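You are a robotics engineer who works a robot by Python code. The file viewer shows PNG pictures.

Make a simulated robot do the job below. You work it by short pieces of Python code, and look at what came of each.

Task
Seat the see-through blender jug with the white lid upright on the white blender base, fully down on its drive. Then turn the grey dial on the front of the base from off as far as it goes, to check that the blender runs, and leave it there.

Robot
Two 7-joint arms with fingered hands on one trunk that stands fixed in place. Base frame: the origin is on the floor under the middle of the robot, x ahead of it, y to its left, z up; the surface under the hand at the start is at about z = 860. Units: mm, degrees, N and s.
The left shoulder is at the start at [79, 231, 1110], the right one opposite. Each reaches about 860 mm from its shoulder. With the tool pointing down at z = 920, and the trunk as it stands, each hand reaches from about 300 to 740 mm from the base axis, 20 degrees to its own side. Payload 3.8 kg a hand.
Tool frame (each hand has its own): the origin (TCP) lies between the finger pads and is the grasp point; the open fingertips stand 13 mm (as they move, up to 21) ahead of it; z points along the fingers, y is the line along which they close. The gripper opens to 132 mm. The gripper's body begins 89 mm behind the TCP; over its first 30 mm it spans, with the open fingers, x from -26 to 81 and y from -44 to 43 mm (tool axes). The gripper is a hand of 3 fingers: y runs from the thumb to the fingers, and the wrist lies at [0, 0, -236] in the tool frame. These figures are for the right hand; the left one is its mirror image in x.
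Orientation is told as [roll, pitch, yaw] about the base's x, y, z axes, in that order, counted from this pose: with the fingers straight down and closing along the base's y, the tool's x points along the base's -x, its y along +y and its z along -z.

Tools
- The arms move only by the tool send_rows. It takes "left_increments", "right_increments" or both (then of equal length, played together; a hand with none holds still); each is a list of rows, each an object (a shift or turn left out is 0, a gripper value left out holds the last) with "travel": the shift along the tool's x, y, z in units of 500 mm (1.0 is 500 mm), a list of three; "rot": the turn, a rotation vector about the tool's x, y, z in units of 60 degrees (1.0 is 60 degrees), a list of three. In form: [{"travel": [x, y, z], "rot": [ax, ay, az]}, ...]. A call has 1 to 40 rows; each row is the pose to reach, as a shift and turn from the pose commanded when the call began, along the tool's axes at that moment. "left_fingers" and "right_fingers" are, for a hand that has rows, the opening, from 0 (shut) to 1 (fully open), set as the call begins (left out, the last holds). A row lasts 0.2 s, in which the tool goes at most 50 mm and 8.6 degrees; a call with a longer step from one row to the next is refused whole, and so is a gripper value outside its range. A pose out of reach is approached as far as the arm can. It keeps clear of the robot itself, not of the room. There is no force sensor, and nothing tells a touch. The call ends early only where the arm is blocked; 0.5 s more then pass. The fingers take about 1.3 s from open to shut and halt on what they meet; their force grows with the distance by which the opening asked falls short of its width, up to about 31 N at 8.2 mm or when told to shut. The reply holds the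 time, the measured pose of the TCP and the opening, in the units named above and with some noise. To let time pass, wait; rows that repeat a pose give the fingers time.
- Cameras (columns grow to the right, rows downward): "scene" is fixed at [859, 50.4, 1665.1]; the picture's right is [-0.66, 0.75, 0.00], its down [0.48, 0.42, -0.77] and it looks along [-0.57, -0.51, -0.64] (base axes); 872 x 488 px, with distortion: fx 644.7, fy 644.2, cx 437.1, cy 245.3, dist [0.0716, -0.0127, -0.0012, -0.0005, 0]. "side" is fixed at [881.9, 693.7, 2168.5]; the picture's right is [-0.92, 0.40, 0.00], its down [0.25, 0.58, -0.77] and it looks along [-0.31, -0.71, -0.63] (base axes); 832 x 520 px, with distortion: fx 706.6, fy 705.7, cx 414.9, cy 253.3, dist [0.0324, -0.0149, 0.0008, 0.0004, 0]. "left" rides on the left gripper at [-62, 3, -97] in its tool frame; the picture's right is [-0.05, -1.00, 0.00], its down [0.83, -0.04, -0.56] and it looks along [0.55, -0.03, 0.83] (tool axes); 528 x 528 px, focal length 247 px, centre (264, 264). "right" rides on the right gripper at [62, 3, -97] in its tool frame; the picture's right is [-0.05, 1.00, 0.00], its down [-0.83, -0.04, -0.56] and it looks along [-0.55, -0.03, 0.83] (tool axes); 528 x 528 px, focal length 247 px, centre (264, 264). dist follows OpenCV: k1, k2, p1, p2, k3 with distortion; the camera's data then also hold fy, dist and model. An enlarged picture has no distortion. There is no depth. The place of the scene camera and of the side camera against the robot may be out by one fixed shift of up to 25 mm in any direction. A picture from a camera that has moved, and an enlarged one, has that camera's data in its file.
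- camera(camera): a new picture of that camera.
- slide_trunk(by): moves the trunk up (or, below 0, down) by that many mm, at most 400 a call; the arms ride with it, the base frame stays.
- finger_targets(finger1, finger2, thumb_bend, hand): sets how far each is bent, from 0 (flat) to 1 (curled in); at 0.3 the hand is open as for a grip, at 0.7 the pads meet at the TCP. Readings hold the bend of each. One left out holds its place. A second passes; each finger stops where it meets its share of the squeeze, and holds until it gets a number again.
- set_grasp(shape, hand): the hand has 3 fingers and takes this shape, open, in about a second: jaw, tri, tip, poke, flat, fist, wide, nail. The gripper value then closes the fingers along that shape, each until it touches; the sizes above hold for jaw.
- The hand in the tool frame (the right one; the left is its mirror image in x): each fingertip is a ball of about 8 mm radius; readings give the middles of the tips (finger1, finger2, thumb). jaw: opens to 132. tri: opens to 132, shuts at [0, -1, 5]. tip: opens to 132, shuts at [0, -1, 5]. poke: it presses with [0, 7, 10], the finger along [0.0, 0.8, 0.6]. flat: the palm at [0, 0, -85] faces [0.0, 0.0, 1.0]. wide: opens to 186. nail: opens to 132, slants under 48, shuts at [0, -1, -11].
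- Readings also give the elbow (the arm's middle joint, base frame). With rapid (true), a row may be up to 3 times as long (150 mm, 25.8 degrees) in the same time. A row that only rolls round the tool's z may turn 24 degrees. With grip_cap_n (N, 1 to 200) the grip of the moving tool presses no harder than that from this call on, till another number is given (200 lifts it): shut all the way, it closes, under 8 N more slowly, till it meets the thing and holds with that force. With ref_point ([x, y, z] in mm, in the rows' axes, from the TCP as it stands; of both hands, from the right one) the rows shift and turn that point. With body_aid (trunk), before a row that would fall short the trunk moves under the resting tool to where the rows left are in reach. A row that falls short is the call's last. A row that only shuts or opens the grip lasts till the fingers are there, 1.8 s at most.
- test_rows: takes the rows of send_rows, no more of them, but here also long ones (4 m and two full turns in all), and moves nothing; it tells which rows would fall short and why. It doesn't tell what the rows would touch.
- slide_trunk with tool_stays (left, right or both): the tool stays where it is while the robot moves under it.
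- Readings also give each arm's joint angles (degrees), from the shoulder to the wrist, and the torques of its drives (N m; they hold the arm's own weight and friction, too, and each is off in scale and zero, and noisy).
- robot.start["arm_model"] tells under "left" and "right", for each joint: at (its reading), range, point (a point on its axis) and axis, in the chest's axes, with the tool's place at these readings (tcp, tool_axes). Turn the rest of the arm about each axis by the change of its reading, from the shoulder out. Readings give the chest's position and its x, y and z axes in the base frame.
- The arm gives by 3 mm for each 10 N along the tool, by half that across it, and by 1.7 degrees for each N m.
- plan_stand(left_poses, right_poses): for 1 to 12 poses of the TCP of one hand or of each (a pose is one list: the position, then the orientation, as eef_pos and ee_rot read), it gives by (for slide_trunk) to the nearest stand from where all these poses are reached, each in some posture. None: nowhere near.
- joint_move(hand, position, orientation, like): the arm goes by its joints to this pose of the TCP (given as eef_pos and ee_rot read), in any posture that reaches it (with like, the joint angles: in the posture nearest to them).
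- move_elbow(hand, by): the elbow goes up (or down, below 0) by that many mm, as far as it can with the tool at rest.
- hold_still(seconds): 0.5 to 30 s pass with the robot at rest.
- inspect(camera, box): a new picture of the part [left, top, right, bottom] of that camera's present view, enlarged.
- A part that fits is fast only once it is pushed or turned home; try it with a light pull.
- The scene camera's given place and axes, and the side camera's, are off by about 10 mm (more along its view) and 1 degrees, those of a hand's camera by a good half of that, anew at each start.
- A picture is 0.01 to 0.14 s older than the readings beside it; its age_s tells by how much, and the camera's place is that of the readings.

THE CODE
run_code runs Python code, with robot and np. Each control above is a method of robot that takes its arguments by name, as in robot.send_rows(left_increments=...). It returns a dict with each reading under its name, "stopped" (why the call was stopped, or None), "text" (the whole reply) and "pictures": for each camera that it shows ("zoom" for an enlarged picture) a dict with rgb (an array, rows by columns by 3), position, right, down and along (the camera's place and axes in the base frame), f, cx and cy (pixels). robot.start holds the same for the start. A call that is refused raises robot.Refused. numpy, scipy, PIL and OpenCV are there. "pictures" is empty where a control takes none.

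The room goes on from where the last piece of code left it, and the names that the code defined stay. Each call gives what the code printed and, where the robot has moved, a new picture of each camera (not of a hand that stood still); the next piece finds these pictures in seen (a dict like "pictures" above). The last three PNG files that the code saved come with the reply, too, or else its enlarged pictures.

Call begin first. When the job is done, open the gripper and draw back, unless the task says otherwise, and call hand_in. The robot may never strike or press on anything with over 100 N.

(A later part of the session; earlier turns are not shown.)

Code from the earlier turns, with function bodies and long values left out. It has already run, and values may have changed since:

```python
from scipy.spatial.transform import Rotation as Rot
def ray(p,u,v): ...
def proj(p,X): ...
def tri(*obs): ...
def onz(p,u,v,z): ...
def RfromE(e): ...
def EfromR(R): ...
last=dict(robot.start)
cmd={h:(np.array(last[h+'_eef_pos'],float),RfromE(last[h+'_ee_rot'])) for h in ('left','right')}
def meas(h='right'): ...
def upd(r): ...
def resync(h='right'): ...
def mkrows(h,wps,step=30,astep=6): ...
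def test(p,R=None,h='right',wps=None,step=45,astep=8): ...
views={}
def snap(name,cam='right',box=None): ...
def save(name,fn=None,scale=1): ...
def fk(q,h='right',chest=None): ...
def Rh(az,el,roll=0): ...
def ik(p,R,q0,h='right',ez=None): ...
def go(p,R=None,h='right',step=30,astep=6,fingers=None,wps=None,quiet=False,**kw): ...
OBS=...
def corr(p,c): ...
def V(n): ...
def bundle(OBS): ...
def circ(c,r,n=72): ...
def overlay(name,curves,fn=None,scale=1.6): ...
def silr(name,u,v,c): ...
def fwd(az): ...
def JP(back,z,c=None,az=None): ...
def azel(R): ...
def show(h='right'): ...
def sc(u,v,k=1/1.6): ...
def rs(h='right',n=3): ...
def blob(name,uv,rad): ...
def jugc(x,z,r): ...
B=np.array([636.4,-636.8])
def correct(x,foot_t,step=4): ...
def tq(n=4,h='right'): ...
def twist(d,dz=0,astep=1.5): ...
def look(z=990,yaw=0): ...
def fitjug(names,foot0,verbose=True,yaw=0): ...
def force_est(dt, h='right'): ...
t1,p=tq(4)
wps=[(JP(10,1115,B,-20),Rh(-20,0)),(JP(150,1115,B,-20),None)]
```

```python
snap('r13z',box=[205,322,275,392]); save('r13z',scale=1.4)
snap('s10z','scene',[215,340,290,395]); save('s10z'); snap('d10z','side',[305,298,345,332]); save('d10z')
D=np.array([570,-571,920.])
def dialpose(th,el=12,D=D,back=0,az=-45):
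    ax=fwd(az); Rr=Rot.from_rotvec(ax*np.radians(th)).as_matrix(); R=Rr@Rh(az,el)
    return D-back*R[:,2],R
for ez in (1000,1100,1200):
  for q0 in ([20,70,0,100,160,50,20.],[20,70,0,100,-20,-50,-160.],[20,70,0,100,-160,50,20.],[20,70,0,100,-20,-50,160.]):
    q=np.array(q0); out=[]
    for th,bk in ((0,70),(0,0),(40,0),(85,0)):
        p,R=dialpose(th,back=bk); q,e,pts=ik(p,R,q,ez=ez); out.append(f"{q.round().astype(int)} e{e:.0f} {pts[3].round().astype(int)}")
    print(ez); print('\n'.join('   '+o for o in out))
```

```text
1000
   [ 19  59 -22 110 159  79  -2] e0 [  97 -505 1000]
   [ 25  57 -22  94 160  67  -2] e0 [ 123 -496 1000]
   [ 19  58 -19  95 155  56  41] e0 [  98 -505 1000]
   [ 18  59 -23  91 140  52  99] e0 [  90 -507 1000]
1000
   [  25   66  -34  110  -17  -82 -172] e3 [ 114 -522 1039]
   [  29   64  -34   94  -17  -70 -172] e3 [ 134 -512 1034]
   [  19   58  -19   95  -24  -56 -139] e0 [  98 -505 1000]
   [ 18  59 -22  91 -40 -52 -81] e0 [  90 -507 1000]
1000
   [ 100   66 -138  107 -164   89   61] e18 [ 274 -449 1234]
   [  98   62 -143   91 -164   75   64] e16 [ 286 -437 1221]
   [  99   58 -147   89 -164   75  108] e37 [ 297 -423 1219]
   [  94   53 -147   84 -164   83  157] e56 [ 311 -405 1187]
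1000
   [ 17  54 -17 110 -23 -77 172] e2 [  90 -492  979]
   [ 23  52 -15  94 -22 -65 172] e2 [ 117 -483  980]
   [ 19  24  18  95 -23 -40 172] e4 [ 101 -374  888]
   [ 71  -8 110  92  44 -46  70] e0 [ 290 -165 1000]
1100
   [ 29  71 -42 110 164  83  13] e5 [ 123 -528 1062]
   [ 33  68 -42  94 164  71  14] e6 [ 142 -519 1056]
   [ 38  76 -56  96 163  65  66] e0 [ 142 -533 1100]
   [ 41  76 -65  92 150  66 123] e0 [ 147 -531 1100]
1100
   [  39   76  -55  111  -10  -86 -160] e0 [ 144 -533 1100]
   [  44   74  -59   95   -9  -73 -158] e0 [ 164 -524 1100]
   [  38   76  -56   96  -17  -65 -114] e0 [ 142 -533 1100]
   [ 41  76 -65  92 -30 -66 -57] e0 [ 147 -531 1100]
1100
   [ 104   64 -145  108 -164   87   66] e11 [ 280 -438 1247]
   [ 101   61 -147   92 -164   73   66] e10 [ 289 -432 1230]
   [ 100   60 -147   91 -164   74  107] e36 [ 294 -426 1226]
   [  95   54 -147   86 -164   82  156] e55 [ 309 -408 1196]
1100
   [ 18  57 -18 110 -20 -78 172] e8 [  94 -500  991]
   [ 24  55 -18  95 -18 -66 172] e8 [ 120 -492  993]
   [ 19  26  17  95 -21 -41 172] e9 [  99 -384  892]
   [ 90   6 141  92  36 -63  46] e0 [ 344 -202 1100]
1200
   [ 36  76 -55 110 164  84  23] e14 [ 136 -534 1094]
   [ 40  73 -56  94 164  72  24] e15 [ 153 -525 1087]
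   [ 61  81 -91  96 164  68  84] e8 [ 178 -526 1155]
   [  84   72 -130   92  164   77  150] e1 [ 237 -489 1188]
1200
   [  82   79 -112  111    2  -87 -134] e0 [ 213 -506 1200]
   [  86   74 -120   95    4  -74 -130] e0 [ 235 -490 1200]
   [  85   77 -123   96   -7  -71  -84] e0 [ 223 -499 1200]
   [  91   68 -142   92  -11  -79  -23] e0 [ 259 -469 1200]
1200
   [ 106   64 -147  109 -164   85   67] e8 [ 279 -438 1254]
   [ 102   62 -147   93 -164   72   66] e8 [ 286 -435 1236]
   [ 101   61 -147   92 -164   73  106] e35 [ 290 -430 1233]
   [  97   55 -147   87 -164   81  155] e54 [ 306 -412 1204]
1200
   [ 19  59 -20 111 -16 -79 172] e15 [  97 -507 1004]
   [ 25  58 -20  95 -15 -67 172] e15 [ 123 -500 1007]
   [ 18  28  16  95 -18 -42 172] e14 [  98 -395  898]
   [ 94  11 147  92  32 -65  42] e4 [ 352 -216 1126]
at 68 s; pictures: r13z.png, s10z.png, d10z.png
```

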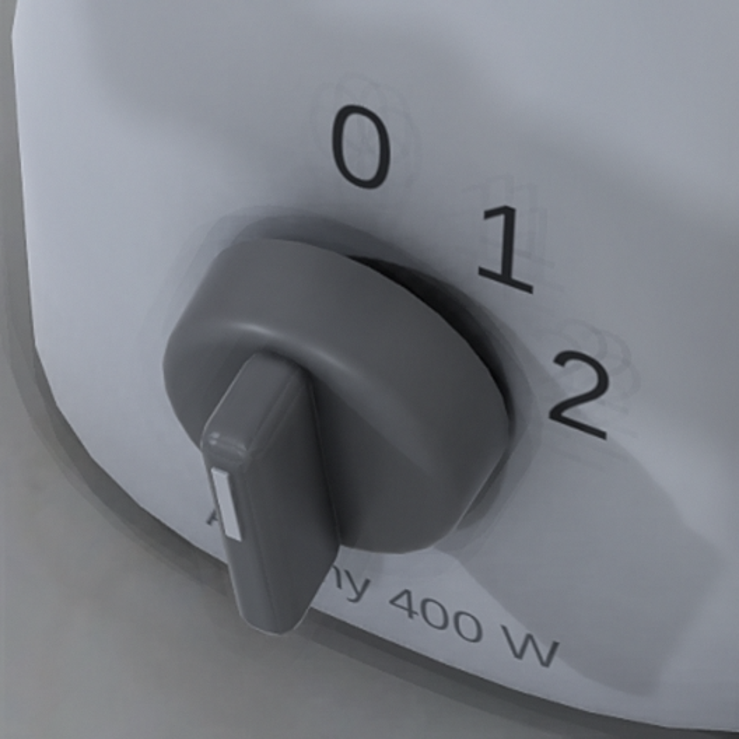

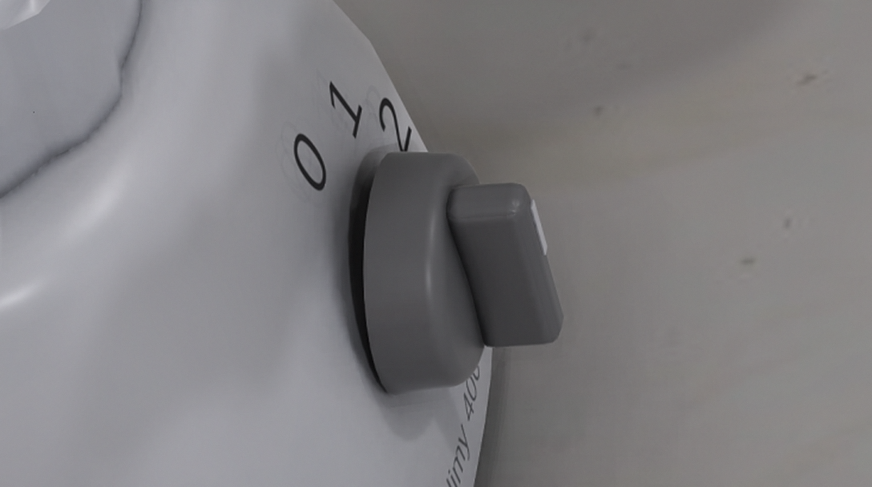

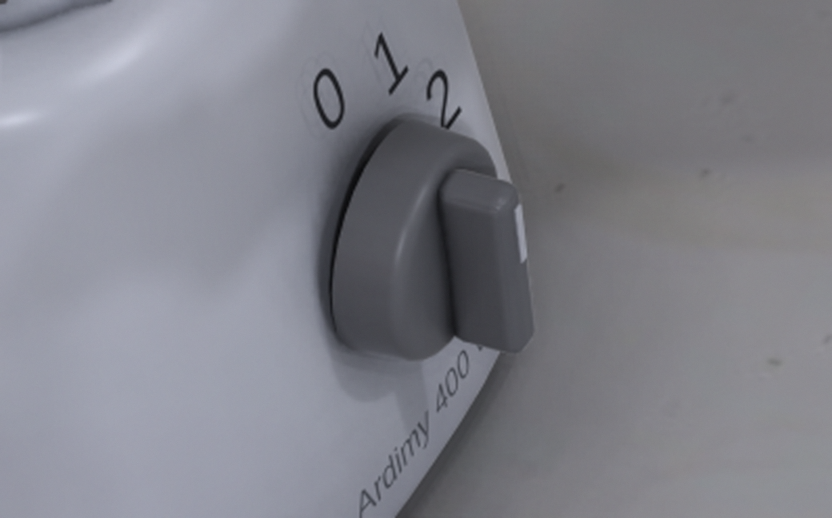

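```python
s14=lambda u,v: sc(u,v,1/1.4)
OBS['L0'].update({'r13z':s14(361,147),'s10z':(310,162),'d10z':(329,98)})
OBS['L1'].update({'r13z':s14(508,247),'s10z':(348,105),'d10z':(390,60)})
OBS['mkT']={'r13z':s14(220,470),'s10z':(533,202),'d10z':(518,207)}
OBS['mkB']={'r13z':s14(234,538),'s10z':(545,253),'d10z':(524,261)}
OBS['L2']={'r13z':s14(580,393),'s10z':(396,126),'d10z':(444,100)}
PT=bundle(OBS)
ax=fwd(-45); rt=np.array([-.7071,-.7071,0])
for k in ['L0','L1','L2','mkT','mkB','drive']:
    d=PT[k]-PT['mkT']; print(k,'along',round(d@ax,1),'right',round(d@rt,1),'z',PT[k][2].round(1))
def ring(c,r,ax=ax,n=60):
    a=np.linspace(0,2*np.pi,n+1)[:,None]; rt=np.cross(ax,[0,0,1]); return np.array(c)+r*(np.cos(a)*rt+np.sin(a)*np.array([0,0,1]))
C0=np.r_[PT['mkT'][:2],921.]
cs=[ring(C0+12*ax,17.5),ring(C0+25*ax,19),np.linspace(C0-[0,0,15],C0+[0,0,15],20),C0[None]]
overlay('r13z',cs,scale=1.4);overlay('s10z',cs,scale=1);overlay('r3z',cs,scale=1.6);
```

```text
F1 [ 524.2 -529.  1080.3] [('r4z', [-0.5, -0.9]), ('r2z', [0.1, 0.3]), ('r1z', [0.2, -0.3]), ('r0z', [-0.8, -0.4]), ('s0z', [-0.1, -0.2]), ('d0z', [-0.1, 0.5])]
F2 [ 512.4 -566.8 1080.2] [('r4z', [-0.1, -0.5]), ('r2z', [0.2, 0.2]), ('r1z', [-0.1, -0.6]), ('s0z', [0.4, 0.3]), ('d0z', [-0.5, -0.3])]
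F3 [ 481.4 -591.2 1080.1] [('r4z', [-0.2, -0.5]), ('r2z', [0.3, -0.0]), ('r1z', [0.2, -0.7]), ('s0z', [-0.0, 0.5]), ('d0z', [0.2, -0.6])]
N1 [ 432.4 -465.7 1080.6] [('r4z', [-0.2, -0.1]), ('r2', [0.4, 0.4]), ('r1z', [-0.4, -0.1]), ('r0z', [0.1, 0.2]), ('s0z', [-0.3, -0.0]), ('d0z', [-0.3, -0.1]), ('r5z', [-0.2, 0.3])]
N2 [ 401.8 -490.2 1080.6] [('r4z', [-0.1, -0.3]), ('r2', [0.0, 0.4]), ('r1z', [-0.0, -0.5]), ('r0z', [-0.2, 0.7]), ('s0z', [0.4, -0.0]), ('d0z', [-0.0, 0.2]), ('r5z', [0.3, 0.1])]
N3 [ 389.9 -527.6 1080.6] [('r4z', [-0.5, 0.0]), ('r2', [-0.2, 0.5]), ('r1z', [0.1, 0.2]), ('r0z', [-0.1, 0.3]), ('s0z', [-0.0, 0.2]), ('d0z', [0.5, -0.0]), ('r5z', [0.6, 0.1])]
drive [ 635.9 -636.6 1003.9] [('r3z', [-0.5, -0.0]), ('r2z', [0.4, 0.9]), ('r1z', [0.2, 0.9]), ('s0z', [-0.1, -1.2]), ('d0z', [-0.4, 0.3]), ('r4', [1.0, -0.3]), ('r6', [-0.7, 2.0])]
L0 [ 587.1 -587.2  947.1] [('r2z', [0.5, 0.9]), ('r4z', [-0.5, -0.4]), ('s0z', [-0.1, -0.0]), ('d0z', [-0.1, -0.1]), ('r5z', [1.2, 1.8]), ('r13z', [-0.3, -0.6]), ('s10z', [0.1, -0.0]), ('d10z', [-0.0, 0.1])]
L1 [ 573.1 -599.2  940.2] [('r2z', [0.5, 0.8]), ('r4z', [-1.0, -0.1]), ('s0z', [-0.2, 0.3]), ('d0z', [0.0, -0.2]), ('r5z', [1.4, 2.3]), ('r13z', [-0.4, -0.4]), ('s10z', [-0.3, -0.1]), ('d10z', [0.1, -0.0])]
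board [ 202.8 -411.2  865.8] [('s0', [0.9, -1.8]), ('d0', [-0.8, 4.2]), ('r0', [-0.2, 0.4]), ('r4', [0.5, -0.2])]
tile [ 634.5 -398.4  860.6] [('r2z', [0.2, 0.6]), ('r3z', [0.4, -0.7]), ('r4z', [-1.1, -1.2]), ('r1z', [-0.3, -1.4]), ('r5z', [0.6, 0.1]), ('r6', [-2.4, -1.1])]
fs1 [ 407.3 -520.4  869.6] [('r5z', [0.6, 0.6]), ('r6', [-0.6, -0.8]), ('r0z', [0.1, 0.2])]
fs2 [ 450.6 -477.5  868.6] [('r5z', [-0.3, 0.8]), ('r0z', [0.3, 0.1]), ('s0z', [-0.7, -0.1]), ('d0z', [-0.2, -0.4])]
mkT [ 563.  -563.8  933.3] [('r13z', [0.1, -0.2]), ('s10z', [0.0, 0.2]), ('d10z', [0.3, -0.0])]
mkB [ 563.2 -563.7  920.7] [('r13z', [0.2, -0.4]), ('s10z', [0.2, 0.1]), ('d10z', [0.2, 0.1])]
L2 [ 563.6 -603.8  923.3] [('r13z', [0.1, -0.2]), ('s10z', [0.1, 0.0]), ('d10z', [0.0, 0.1])]
r [ 3.05  3.72 -7.94 -0.39  0.6   0.  ]
s [-3.04  1.39  1.81  0.48 -0.17  0.96]
d [-4.68  2.04 -6.13  0.09  0.21  0.66]
l [-0.  0. -0.  0.  0.  0.]
L0 along 33.6 right -0.5 z 947.1
L1 along 32.1 right 17.9 z 940.2
L2 along 28.7 right 27.8 z 923.3
mkT along 0.0 right 0.0 z 933.3
mkB along 0.1 right -0.1 z 920.7
drive along 103.1 right -0.0 z 1003.9
at 68 s; pictures: r13z_ov.png, s10z_ov.png, r3z_ov.png
```

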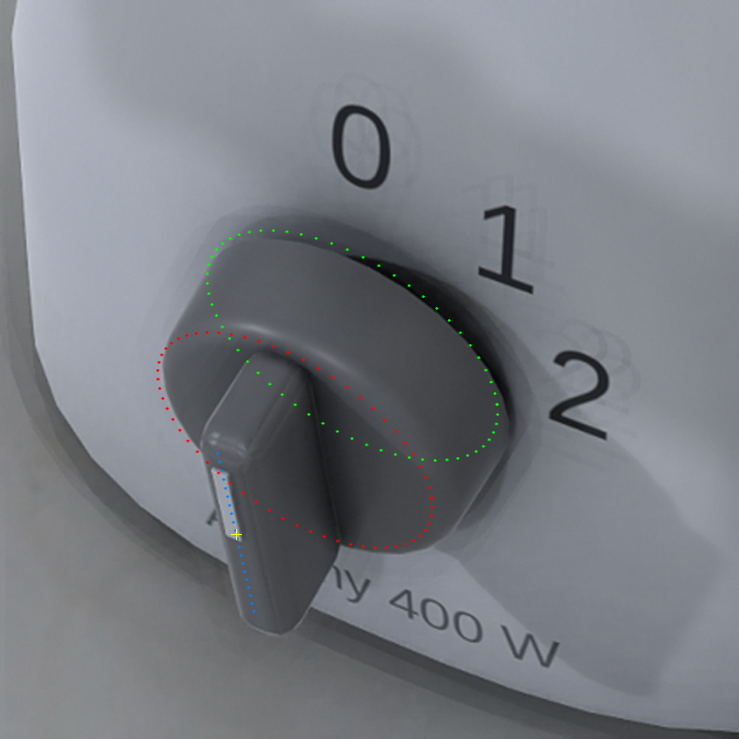

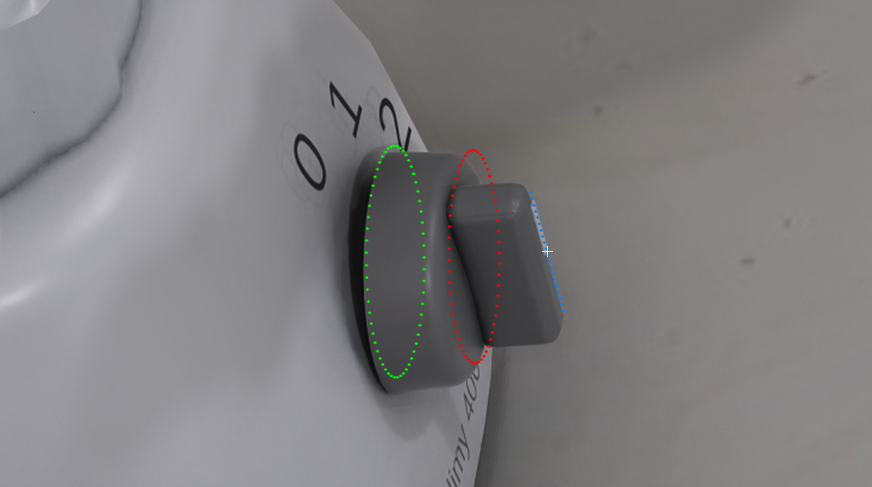

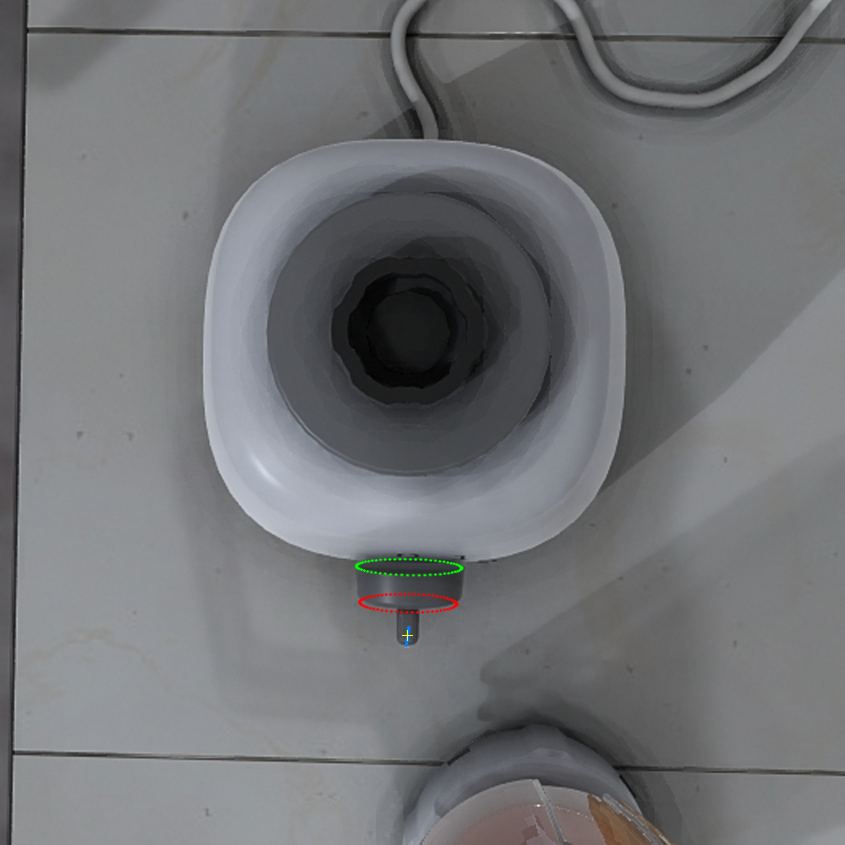

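```python
rs()
Pw=np.array([430,-440,1280.]); Rw=Rh(-35,25)
test(None,wps=[([470,-540,1180],Rh(-22,8)),(Pw,Rw)])
for ez in (1150,1250,1330):
    q,e,pts=ik(Pw,Rw,np.array([40,90,-40,110,0,-70,-140.]),ez=ez); print(q.round(),round(e,1),pts[3].round(),pts[5].round())
FIN=np.array([563.1,-563.8,918.5])
def dp(th,depth,el=5,dz=0,dr=0):
    R=Rh(-45,el,th); return FIN+ax*depth+[0,0,dz]+rt*dr-5*R[:,2],R
for ez in (1100,1170,1220):
    q=np.array([60,76,-80,110,-5,-86,-150.]); print(ez)
    for p,R in [(np.array([470,-470,1100.]),Rh(-40,15)),dp(0,-70),dp(0,5),dp(45,5),dp(90,5)]:
        q,e,pts=ik(p,R,q,ez=ez); print('  ',q.round(),round(e,1),pts[3].round(),pts[5].round())
```

```text
6 every row is in reach
right fingertips at the last pose, as now bent (base frame): [[368.0, -520.0, 1297.0], [358.0, -516.0, 1276.0], [477.0, -349.0, 1288.0]]
[  31.  125.    5.  134.   61.  -81. -172.] 28.6 [  29. -505. 1361.] [ 250. -304. 1349.]
[  33.  132.   -1.  133.   65.  -73. -172.] 20.8 [  11. -483. 1389.] [ 251. -307. 1357.]
[  33.  140.   -5.  132.   69.  -65. -172.] 13.9 [  -5. -454. 1415.] [ 252. -311. 1364.]
1100
   [  36.   91.  -29.  137.   12.  -96. -172.] 6.6 [ 108. -553. 1182.] [ 295. -321. 1155.]
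   [  46.   74.  -72.  109.  -17.  -93. -149.] 0.0 [ 165. -523. 1100.] [ 344. -344.  940.]
   [  48.   73.  -69.   94.  -16.  -79. -149.] 0.0 [ 175. -518. 1100.] [ 397. -397.  940.]
   [  48.   73.  -69.   94.  -16.  -79. -104.] 0.0 [ 175. -518. 1100.] [ 397. -397.  940.]
   [ 48.  73. -69.  94. -16. -79. -59.] 0.0 [ 175. -518. 1100.] [ 397. -397.  940.]
1170
   [  37.   92.  -31.  137.   14.  -95. -172.] 1.8 [ 107. -553. 1192.] [ 295. -323. 1159.]
   [  77.   73. -113.  109.   -5.  -97. -130.] 0.0 [ 228. -496. 1170.] [ 344. -344.  940.]
   [  78.   73. -112.   94.   -4.  -82. -130.] 0.0 [ 232. -493. 1170.] [ 397. -397.  940.]
   [  78.   73. -112.   94.   -4.  -82.  -85.] 0.0 [ 232. -493. 1170.] [ 397. -397.  940.]
   [  78.   73. -112.   94.   -4.  -82.  -40.] 0.0 [ 232. -493. 1170.] [ 397. -397.  940.]
1220
   [  49.   97.  -44.  138.   16.  -93. -167.] 0.0 [ 109. -550. 1220.] [ 295. -323. 1161.]
   [  98.   61. -146.  108.   10.  -96. -109.] 0.0 [ 289. -433. 1220.] [ 344. -344.  940.]
   [  98.   61. -147.   93.   10.  -81. -110.] 0.2 [ 289. -434. 1217.] [ 397. -397.  940.]
   [  98.   61. -147.   93.   10.  -81.  -65.] 0.2 [ 289. -434. 1217.] [ 397. -397.  940.]
   [  98.   61. -147.   93.   10.  -81.  -20.] 0.2 [ 289. -434. 1217.] [ 397. -397.  940.]
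at 68 s; pictures: scene, side
```

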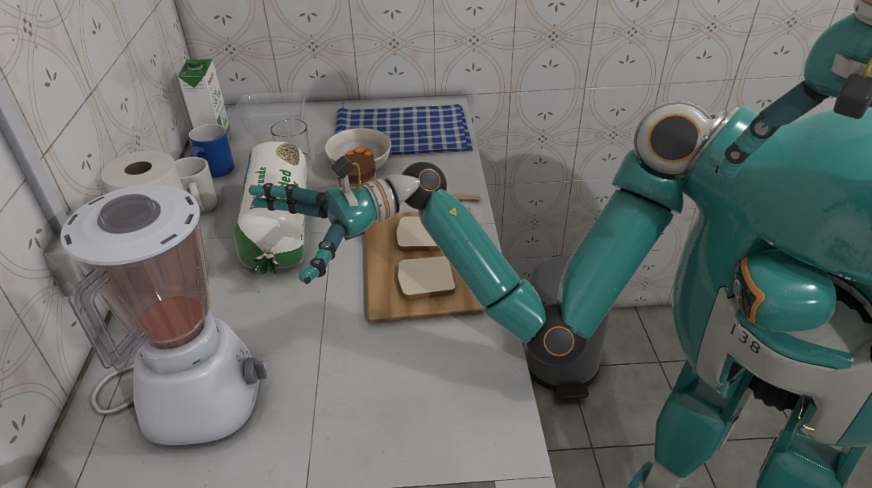

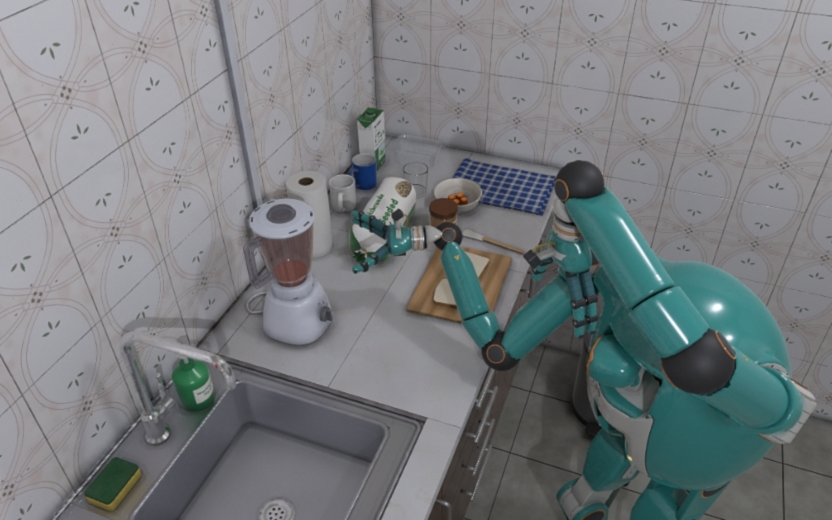

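```python
Pw=np.array([540,-380,1330.]); Rw=Rh(-25,0,50)
test(None,wps=[([480,-520,1200],Rh(-20,0,10)),(Pw,Rw)])
for ez in (1150,1200,1250,1300):
    q,e,pts=ik(Pw,Rw,np.array([40,90,-10,110,0,-70,-120.]),ez=ez); print(q.round(),round(e,1),pts[3].round(),pts[5].round())
```

```text
9 every row is in reach
right fingertips at the last pose, as now bent (base frame): [[498.0, -443.0, 1261.0], [505.0, -427.0, 1244.0], [554.0, -314.0, 1409.0]]
[  62.   68.  -11.  126.   14.  -96. -166.] 0.0 [ 225. -497. 1150.] [ 326. -280. 1330.]
[  67.   79.  -22.  127.   19.  -92. -154.] 0.0 [ 197. -516. 1200.] [ 326. -280. 1330.]
[  80.   88.  -40.  127.   24.  -88. -143.] 0.0 [ 171. -523. 1250.] [ 326. -280. 1330.]
[ 106.   94.  -72.  128.   26.  -83. -133.] 0.0 [ 148. -518. 1300.] [ 326. -280. 1330.]
at 68 s; pictures: scene, side
```

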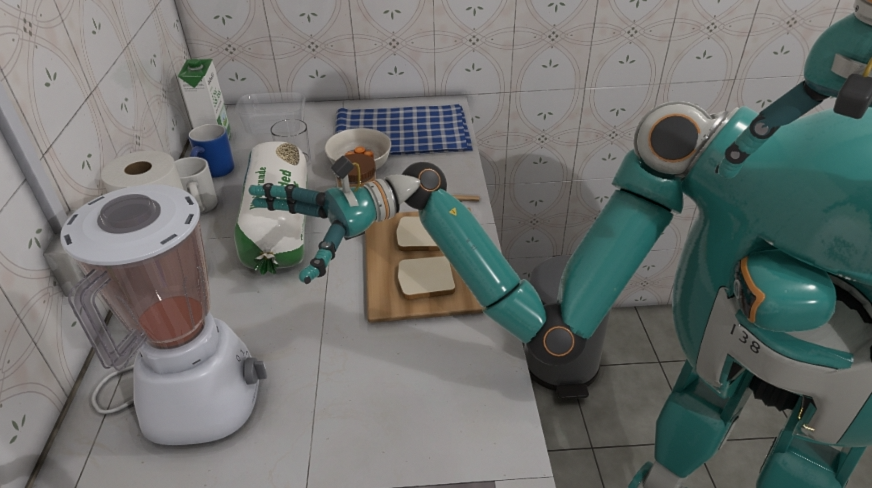

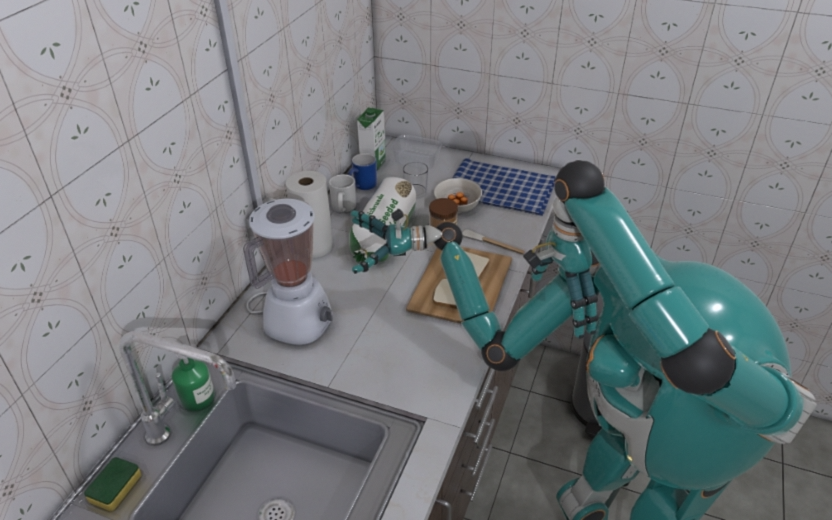

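```python
upd(robot.set_grasp(shape='jaw',hand='right'))
go(None,wps=[([480,-520,1200],Rh(-20,0,10)),(Pw,Rw)],fingers=0.22)
try:
    r=upd(robot.joint_move(hand='right',position=Pw.tolist(),orientation=EfromR(Rw).tolist(),like=[80,88,-40,127,24,-88,-143]))
    print(r['text'][-500:])
except robot.Refused as e: print('refused',e)
rs(); show()
```

```text
right pos [541.1, -381.8, 1330.4] az/el/roll [-24.9  -0.   50.1] open 29.6 | cmd [ 540. -380. 1330.] [-25.  -0.  50.] | stopped None
   q [62.9, 71.6, -13.9, 126.1, -164.7, 94.4, 17.8] tq [10.98, 7.91, 5.34, -0.29, -0.7, -0.49, -0.03] elbow [216.8, -503.5, 1164.9] t 72.1
e_rot: [-90.2, 40.1, 64.8]
right_opening: 29.6
right_shape: jaw
right_bend: [0.62, 0.62, 0.61]
right_fingertips: [[11.7, 21.6, 5.1], [-12.8, 22.4, 4.9], [-0.3, -23.7, 3.7]]
right_joint angles: [87.1, 91.5, -48.9, 127.8, 25.0, -86.4, -139.8]
right_joint torques: [9.3, 4.08, 5.85, -2.22, -0.87, 0.14, 0.01]
right_elbow: [163.1, -522.9, 1267.7]
trunk travel left (down, up): [-471.0, 10.0]
chest position: [-6.4, 0.2, 1174.1]
chest axes: [[0.9836, 0.0, -0.1804], [0.0, 1.0, 0.0], [0.1804, 0.0, 0.9836]]
right pos [540.3, -380.7, 1329.3] az/el/roll [-25.1  -0.2  49.9] open 29.6 | cmd [ 540.3 -380.7 1329.3] [-25.1  -0.2  49.9] | stopped None
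   q [87.1, 91.5, -48.9, 127.8, 25.0, -86.4, -139.8] tq [9.3, 4.08, 5.85, -2.22, -0.87, 0.14, 0.01] elbow [163.1, -522.9, 1267.7] t 79.1
at 79 s; pictures: scene, right, side
```

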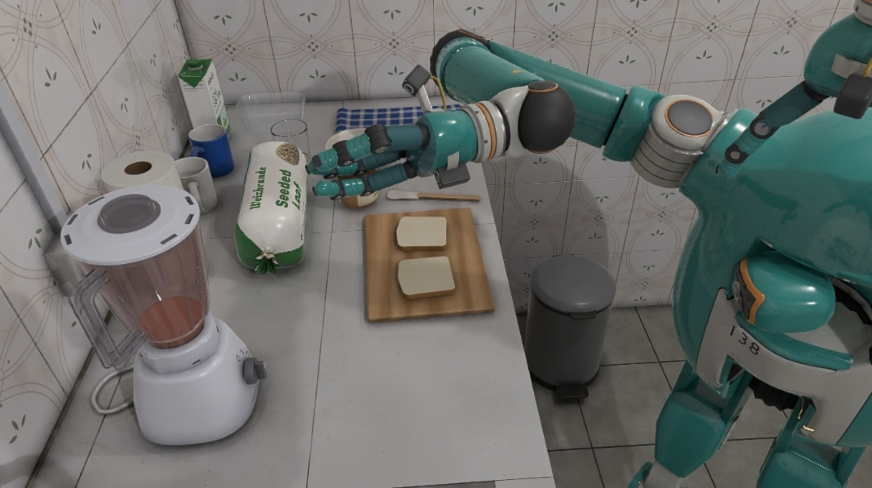

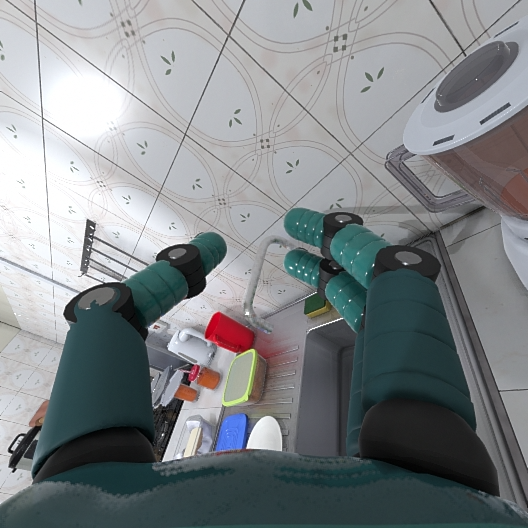

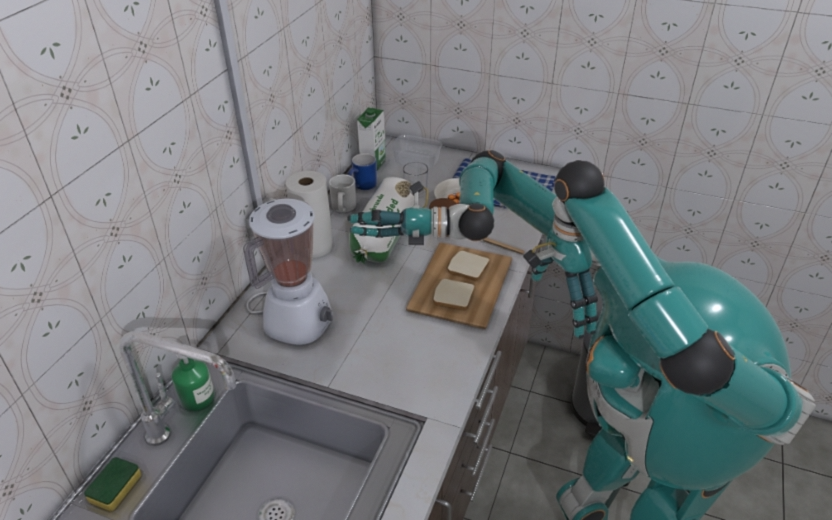

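```python
snap('s11z','scene',[380,60,560,220]); snap('d11z','side',[380,190,480,260]); save('s11z'); save('d11z'); Hp=meas()
wps=[([510,-460,1130],Rh(-38,5,30)),dp(0,-60,dz=70),dp(0,-60),dp(0,5),dp(45,5),dp(92,5)]
test(None,wps=wps)
go(None,wps=wps[:2],step=25,astep=5)
```

```text
25 every row is in reach
right fingertips at the last pose, as now bent (base frame): [[557.0, -572.0, 896.0], [574.0, -555.0, 897.0], [566.0, -567.0, 943.0]]
right pos [516.8, -515.6, 988.7] az/el/roll [-44.8   5.2   0.2] open 29.6 | cmd [ 517.2 -517.9  988.9] [-45.   5.   0.] | stopped None
   q [59.4, 83.9, -78.5, 117.5, -8.1, -93.2, -150.0] tq [9.09, 8.68, 5.33, 0.03, -0.77, -0.4, -0.03] elbow [171.8, -534.6, 1163.4] t 82.7
at 83 s; pictures: scene, right, side, s11z.png, d11z.png
```

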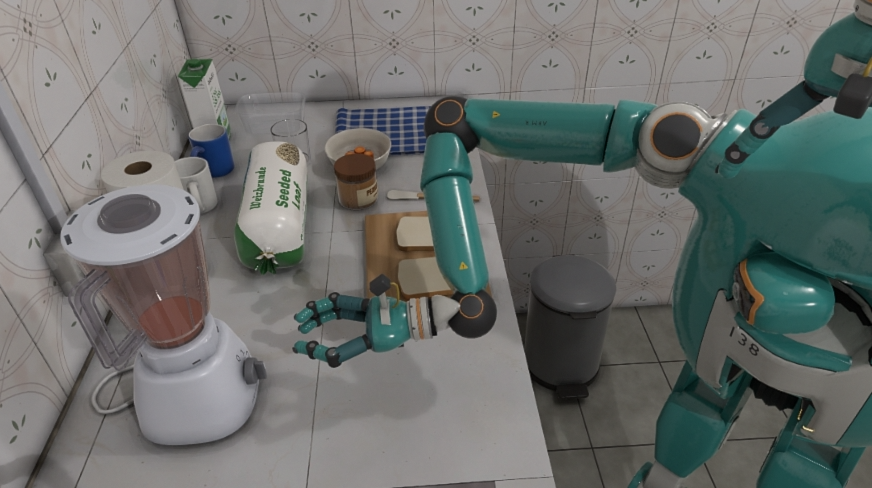

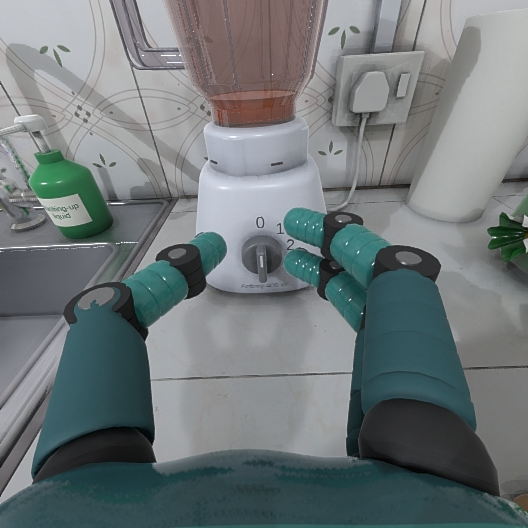

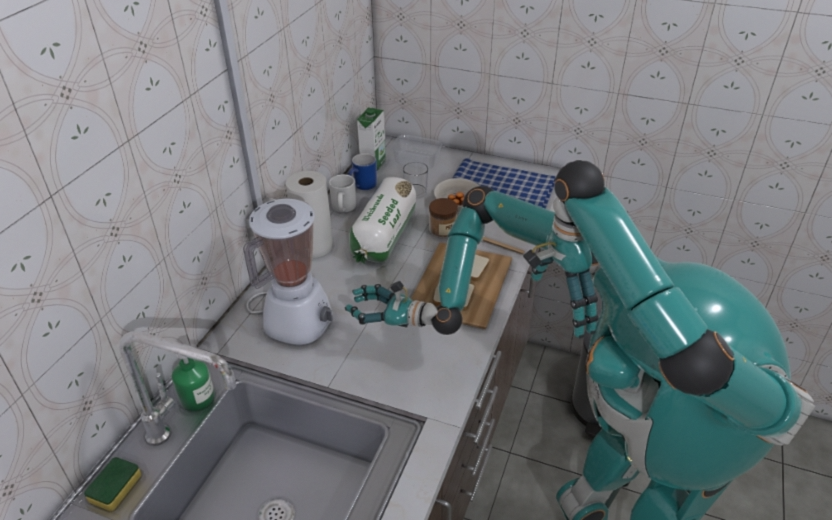

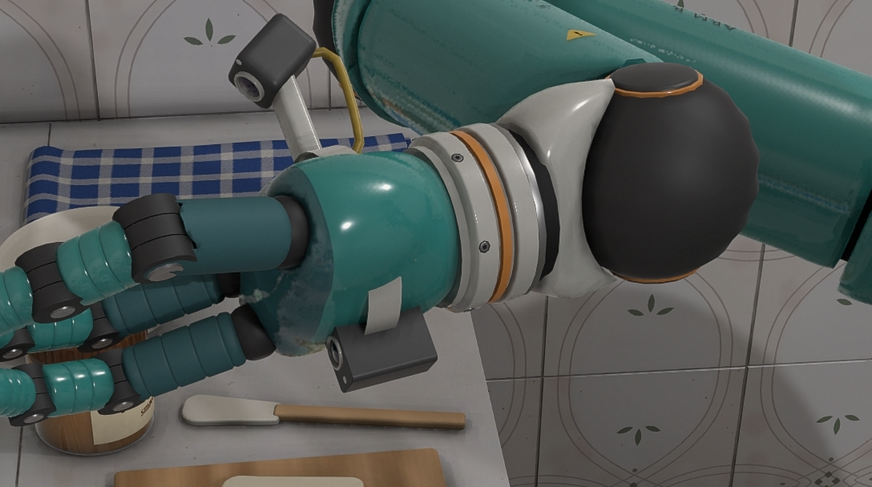

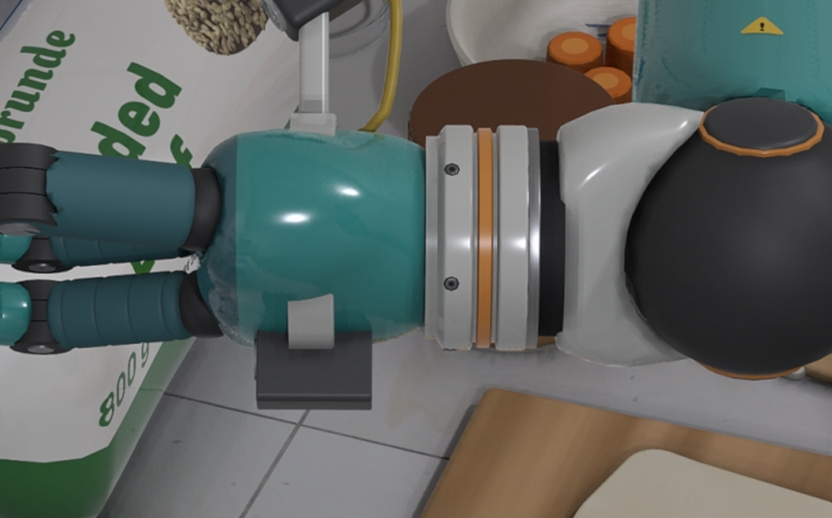

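```python
for a,b in [((345,392),(258,400)),((437,360),(371,400))]:
    X,e=tri((V('s11z'),*a),(V('d11z'),*b)); print('box corner tool',(Hp[1].T@(X-Hp[0])).round(1),e)
snap('r14z',box=[215,205,310,300])
rs()
go(None,wps=[dp(0,-50,dz=10),dp(0,-25)],step=10)
upd(robot.hold_still(seconds=0.5)); show()
snap('r15z',box=[190,150,340,300])
cs=[ring(FIN+14*ax,18),ring(FIN+27*ax,19),np.linspace(FIN-[0,0,17],FIN+[0,0,17],20),PT['mkT'][None],PT['mkB'][None],PT['L0'][None]]
overlay('r14z',cs,scale=1.4); overlay('r15z',cs,scale=1.4)
snap('s12z','scene',[200,300,420,430]); save('s12z')
```

```text
box corner tool [ -43.4    0.7 -104.4] [1.4, 1.4]
box corner tool [ -44.2   -9.2 -134.5] [0.4, 0.4]
right pos [541.7, -545.3, 919.3] az/el/roll [-44.6   5.2   0.2] open 29.6 | cmd [ 541.9 -542.6  918.9] [-45.   5.   0.] | stopped None
   q [55.2, 76.3, -80.7, 102.0, -13.2, -85.9, -144.1] tq [9.74, 9.82, 5.45, 0.43, -0.68, -0.65, -0.04] elbow [187.0, -519.0, 1121.7] t 85.2
right pos [541.6, -545.0, 919.5] az/el/roll [-44.8   5.2   0.1] open 29.6 | cmd [ 541.9 -542.6  918.9] [-45.   5.   0.] | stopped None
   q [55.2, 76.3, -80.7, 102.1, -13.2, -85.9, -144.2] tq [10.08, 10.15, 5.22, 0.25, -0.71, -0.53, 0.02] elbow [187.0, -519.0, 1121.7] t 85.7
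at 86 s; pictures: scene, right, side, r14z_ov.png, r15z_ov.png, s12z.png
```

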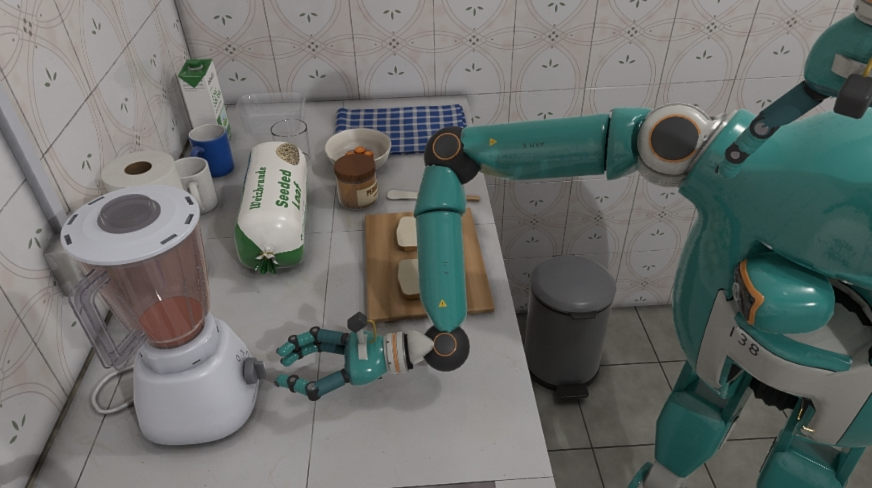

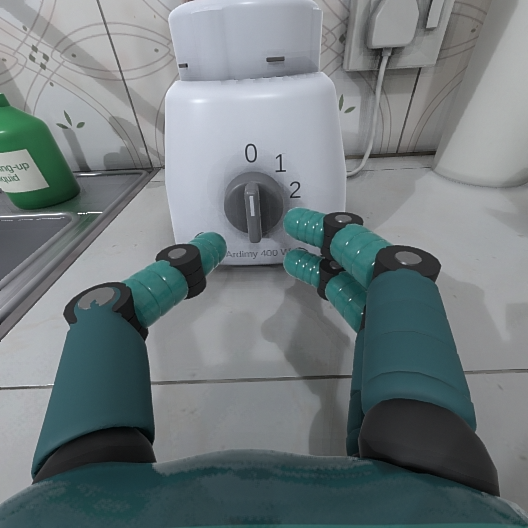

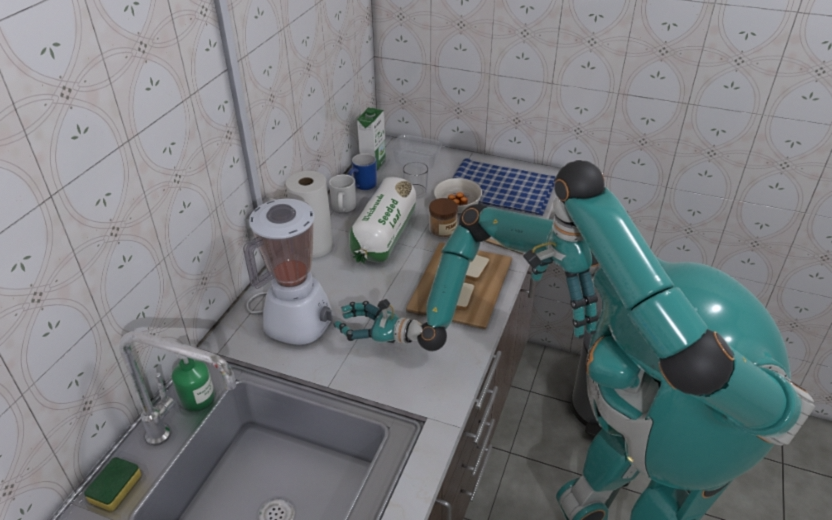

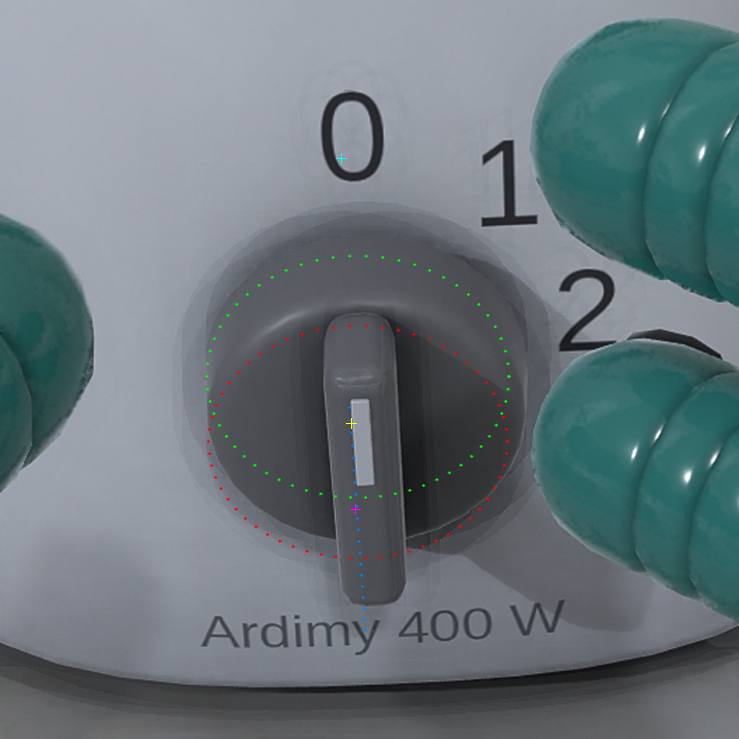

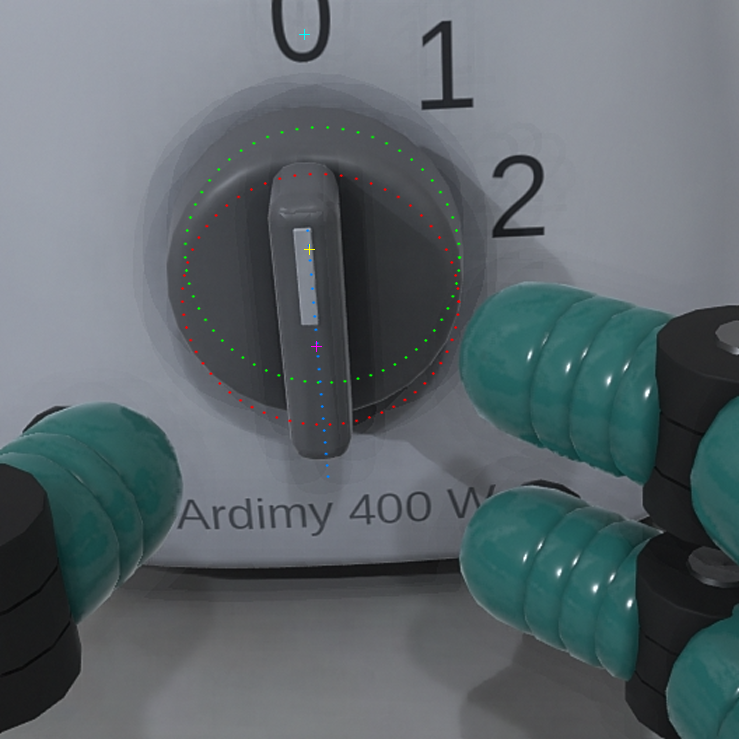

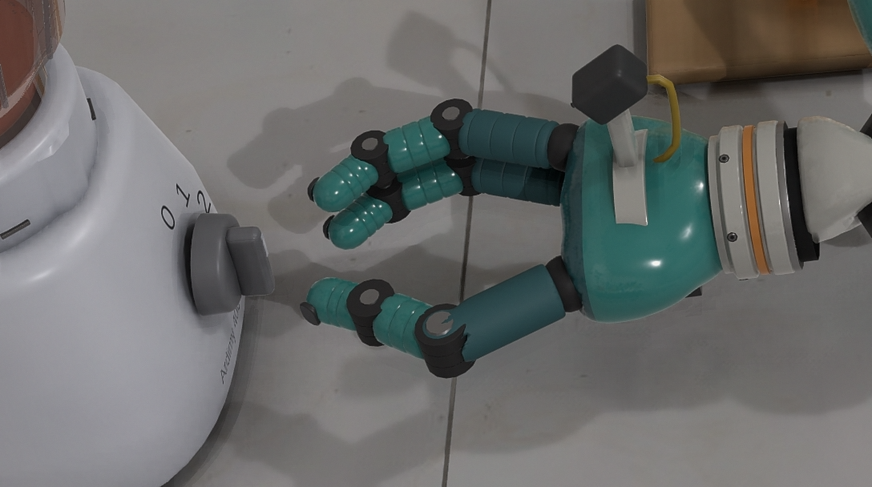

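```python
print(last['right_fingertips'])
OBS['mkT'].update({'r14z':s14(359,400),'r15z':s14(302,228)})
OBS['mkB'].update({'r14z':s14(365,485),'r15z':s14(310,324)})
OBS['L0'].update({'r14z':s14(352,136),'s12z':(168,217)})
OBS['L1'].update({'r14z':s14(508,185),'r15z':s14(446,66)})
OBS['L2'].update({'r14z':s14(586,311),'r15z':s14(518,197)})
PT=bundle(OBS)
p,R=views['r15z']['pose']; tips=[p+R@np.array(t) for t in last['right_fingertips']]
def sph(name,c,r=8):
    o=V(name)['position']; d=c-o; d/=np.linalg.norm(d); return ring(c,r,d) if False else c+r*np.array([np.cos(a)*np.cross(d,[0,0,1])/np.linalg.norm(np.cross(d,[0,0,1]))+np.sin(a)*np.cross(d,np.cross(d,[0,0,1]))/np.linalg.norm(np.cross(d,[0,0,1])) for a in np.linspace(0,6.28,30)])
FIN=np.r_[(PT['mkT'][:2]+PT['mkB'][:2])/2,PT['mkB'][2]-1.8]; print('FIN',FIN)
for n in ('r15z','s12z'):
    overlay(n,[sph(n,t) for t in tips]+[ring(FIN+14*ax,19),np.linspace(FIN-[0,0,17],FIN+[0,0,17],20),FIN[None]],scale=1.4)
```

```text
[[11.7, 21.6, 5.1], [-12.8, 22.4, 4.9], [-0.3, -23.7, 3.7]]
F1 [ 524.  -529.  1080.3] [('r4z', [-0.6, -1.0]), ('r2z', [0.2, 0.3]), ('r1z', [0.1, -0.5]), ('r0z', [-0.9, -0.2]), ('s0z', [0.0, -0.1]), ('d0z', [-0.1, 0.6])]
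F2 [ 512.1 -566.6 1080.6] [('r4z', [-0.3, -0.7]), ('r2z', [0.4, 0.3]), ('r1z', [-0.2, -0.6]), ('s0z', [0.3, 0.3]), ('d0z', [-0.6, -0.2])]
F3 [ 481.1 -590.8 1080.6] [('r4z', [-0.4, -0.6]), ('r2z', [0.6, 0.2]), ('r1z', [0.1, -0.8]), ('s0z', [-0.2, 0.6]), ('d0z', [0.0, -0.4])]
N1 [ 432.6 -465.9 1080.1] [('r4z', [-0.2, -0.4]), ('r2', [0.5, 0.2]), ('r1z', [-0.6, -0.3]), ('r0z', [0.1, 0.1]), ('s0z', [-0.1, -0.0]), ('d0z', [-0.2, -0.0]), ('r5z', [-0.3, 0.1])]
N2 [ 401.9 -490.3 1080. ] [('r4z', [0.0, -0.6]), ('r2', [0.3, 0.2]), ('r1z', [-0.2, -0.9]), ('r0z', [-0.2, 0.6]), ('s0z', [0.4, 0.1]), ('d0z', [-0.0, 0.4]), ('r5z', [0.1, -0.0])]
N3 [ 389.8 -527.6 1080.1] [('r4z', [-0.4, -0.2]), ('r2', [0.2, 0.4]), ('r1z', [-0.1, -0.1]), ('r0z', [0.0, 0.2]), ('s0z', [-0.2, 0.4]), ('d0z', [0.4, 0.2]), ('r5z', [0.4, -0.1])]
drive [ 635.2 -636.4 1005. ] [('r3z', [-0.2, 0.4]), ('r2z', [0.8, 1.0]), ('r1z', [0.2, 1.6]), ('s0z', [-0.4, -0.6]), ('d0z', [-0.6, 0.9]), ('r4', [1.0, -0.4]), ('r6', [-0.7, 0.5])]
L0 [ 586.3 -587.3  949. ] [('r2z', [1.3, 1.2]), ('r4z', [-0.2, -0.4]), ('s0z', [-0.1, -0.1]), ('d0z', [-0.0, -0.2]), ('r5z', [1.6, 0.4]), ('r13z', [-0.1, -1.2]), ('s10z', [0.1, -0.1]), ('d10z', [0.0, 0.0]), ('r14z', [-0.9, 0.8]), ('s12z', [0.1, 0.1])]
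L1 [ 572.3 -599.   942.3] [('r2z', [1.1, 1.2]), ('r4z', [-0.8, -0.2]), ('s0z', [-0.2, 0.2]), ('d0z', [0.0, -0.3]), ('r5z', [1.6, 0.7]), ('r13z', [-0.4, -1.0]), ('s10z', [-0.3, -0.1]), ('d10z', [0.1, -0.1]), ('r14z', [-1.0, 0.8]), ('r15z', [0.6, -0.1])]
board [ 202.8 -411.2  865.1] [('s0', [1.1, -1.4]), ('d0', [-0.1, 4.8]), ('r0', [-0.3, 1.3]), ('r4', [1.2, 0.3])]
tile [ 634.9 -398.6  860.6] [('r2z', [0.3, 0.6]), ('r3z', [0.3, -0.5]), ('r4z', [-0.9, -1.1]), ('r1z', [0.1, -0.8]), ('r5z', [0.9, 0.2]), ('r6', [-2.1, -1.0])]
fs1 [ 406.5 -520.1  870.7] [('r5z', [0.6, 1.0]), ('r6', [-0.7, -1.0]), ('r0z', [0.1, 0.4])]
fs2 [ 450.3 -477.8  869.5] [('r5z', [-0.0, 0.5]), ('r0z', [-0.1, 0.8]), ('s0z', [-0.2, 0.0]), ('d0z', [0.2, -0.1])]
mkT [ 562.5 -563.8  935.3] [('r13z', [-0.0, -0.8]), ('s10z', [0.0, 0.1]), ('d10z', [0.3, -0.2]), ('r14z', [-0.7, 0.8]), ('r15z', [0.8, -0.0])]
mkB [ 562.7 -563.8  923. ] [('r13z', [0.1, -1.1]), ('s10z', [0.2, -0.1]), ('d10z', [0.1, -0.2]), ('r14z', [-0.9, 0.9]), ('r15z', [0.7, 0.1])]
L2 [ 562.9 -603.4  925.7] [('r13z', [-0.0, -0.8]), ('s10z', [0.1, -0.0]), ('d10z', [0.0, -0.0]), ('r14z', [-0.6, 1.0]), ('r15z', [1.0, -0.1])]
r [ 3.45  4.58 -7.39 -0.25  0.51  0.06]
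s [-6.89  7.18  4.23  0.79  0.05  1.29]
d [-10.57  13.29  -2.06   0.46   0.41   0.9 ]
l [ 0.  0. -0.  0.  0. -0.]
FIN [ 562.60098277 -563.80397197  921.21505284]
at 86 s; pictures: r15z_ov.png, s12z_ov.png
```

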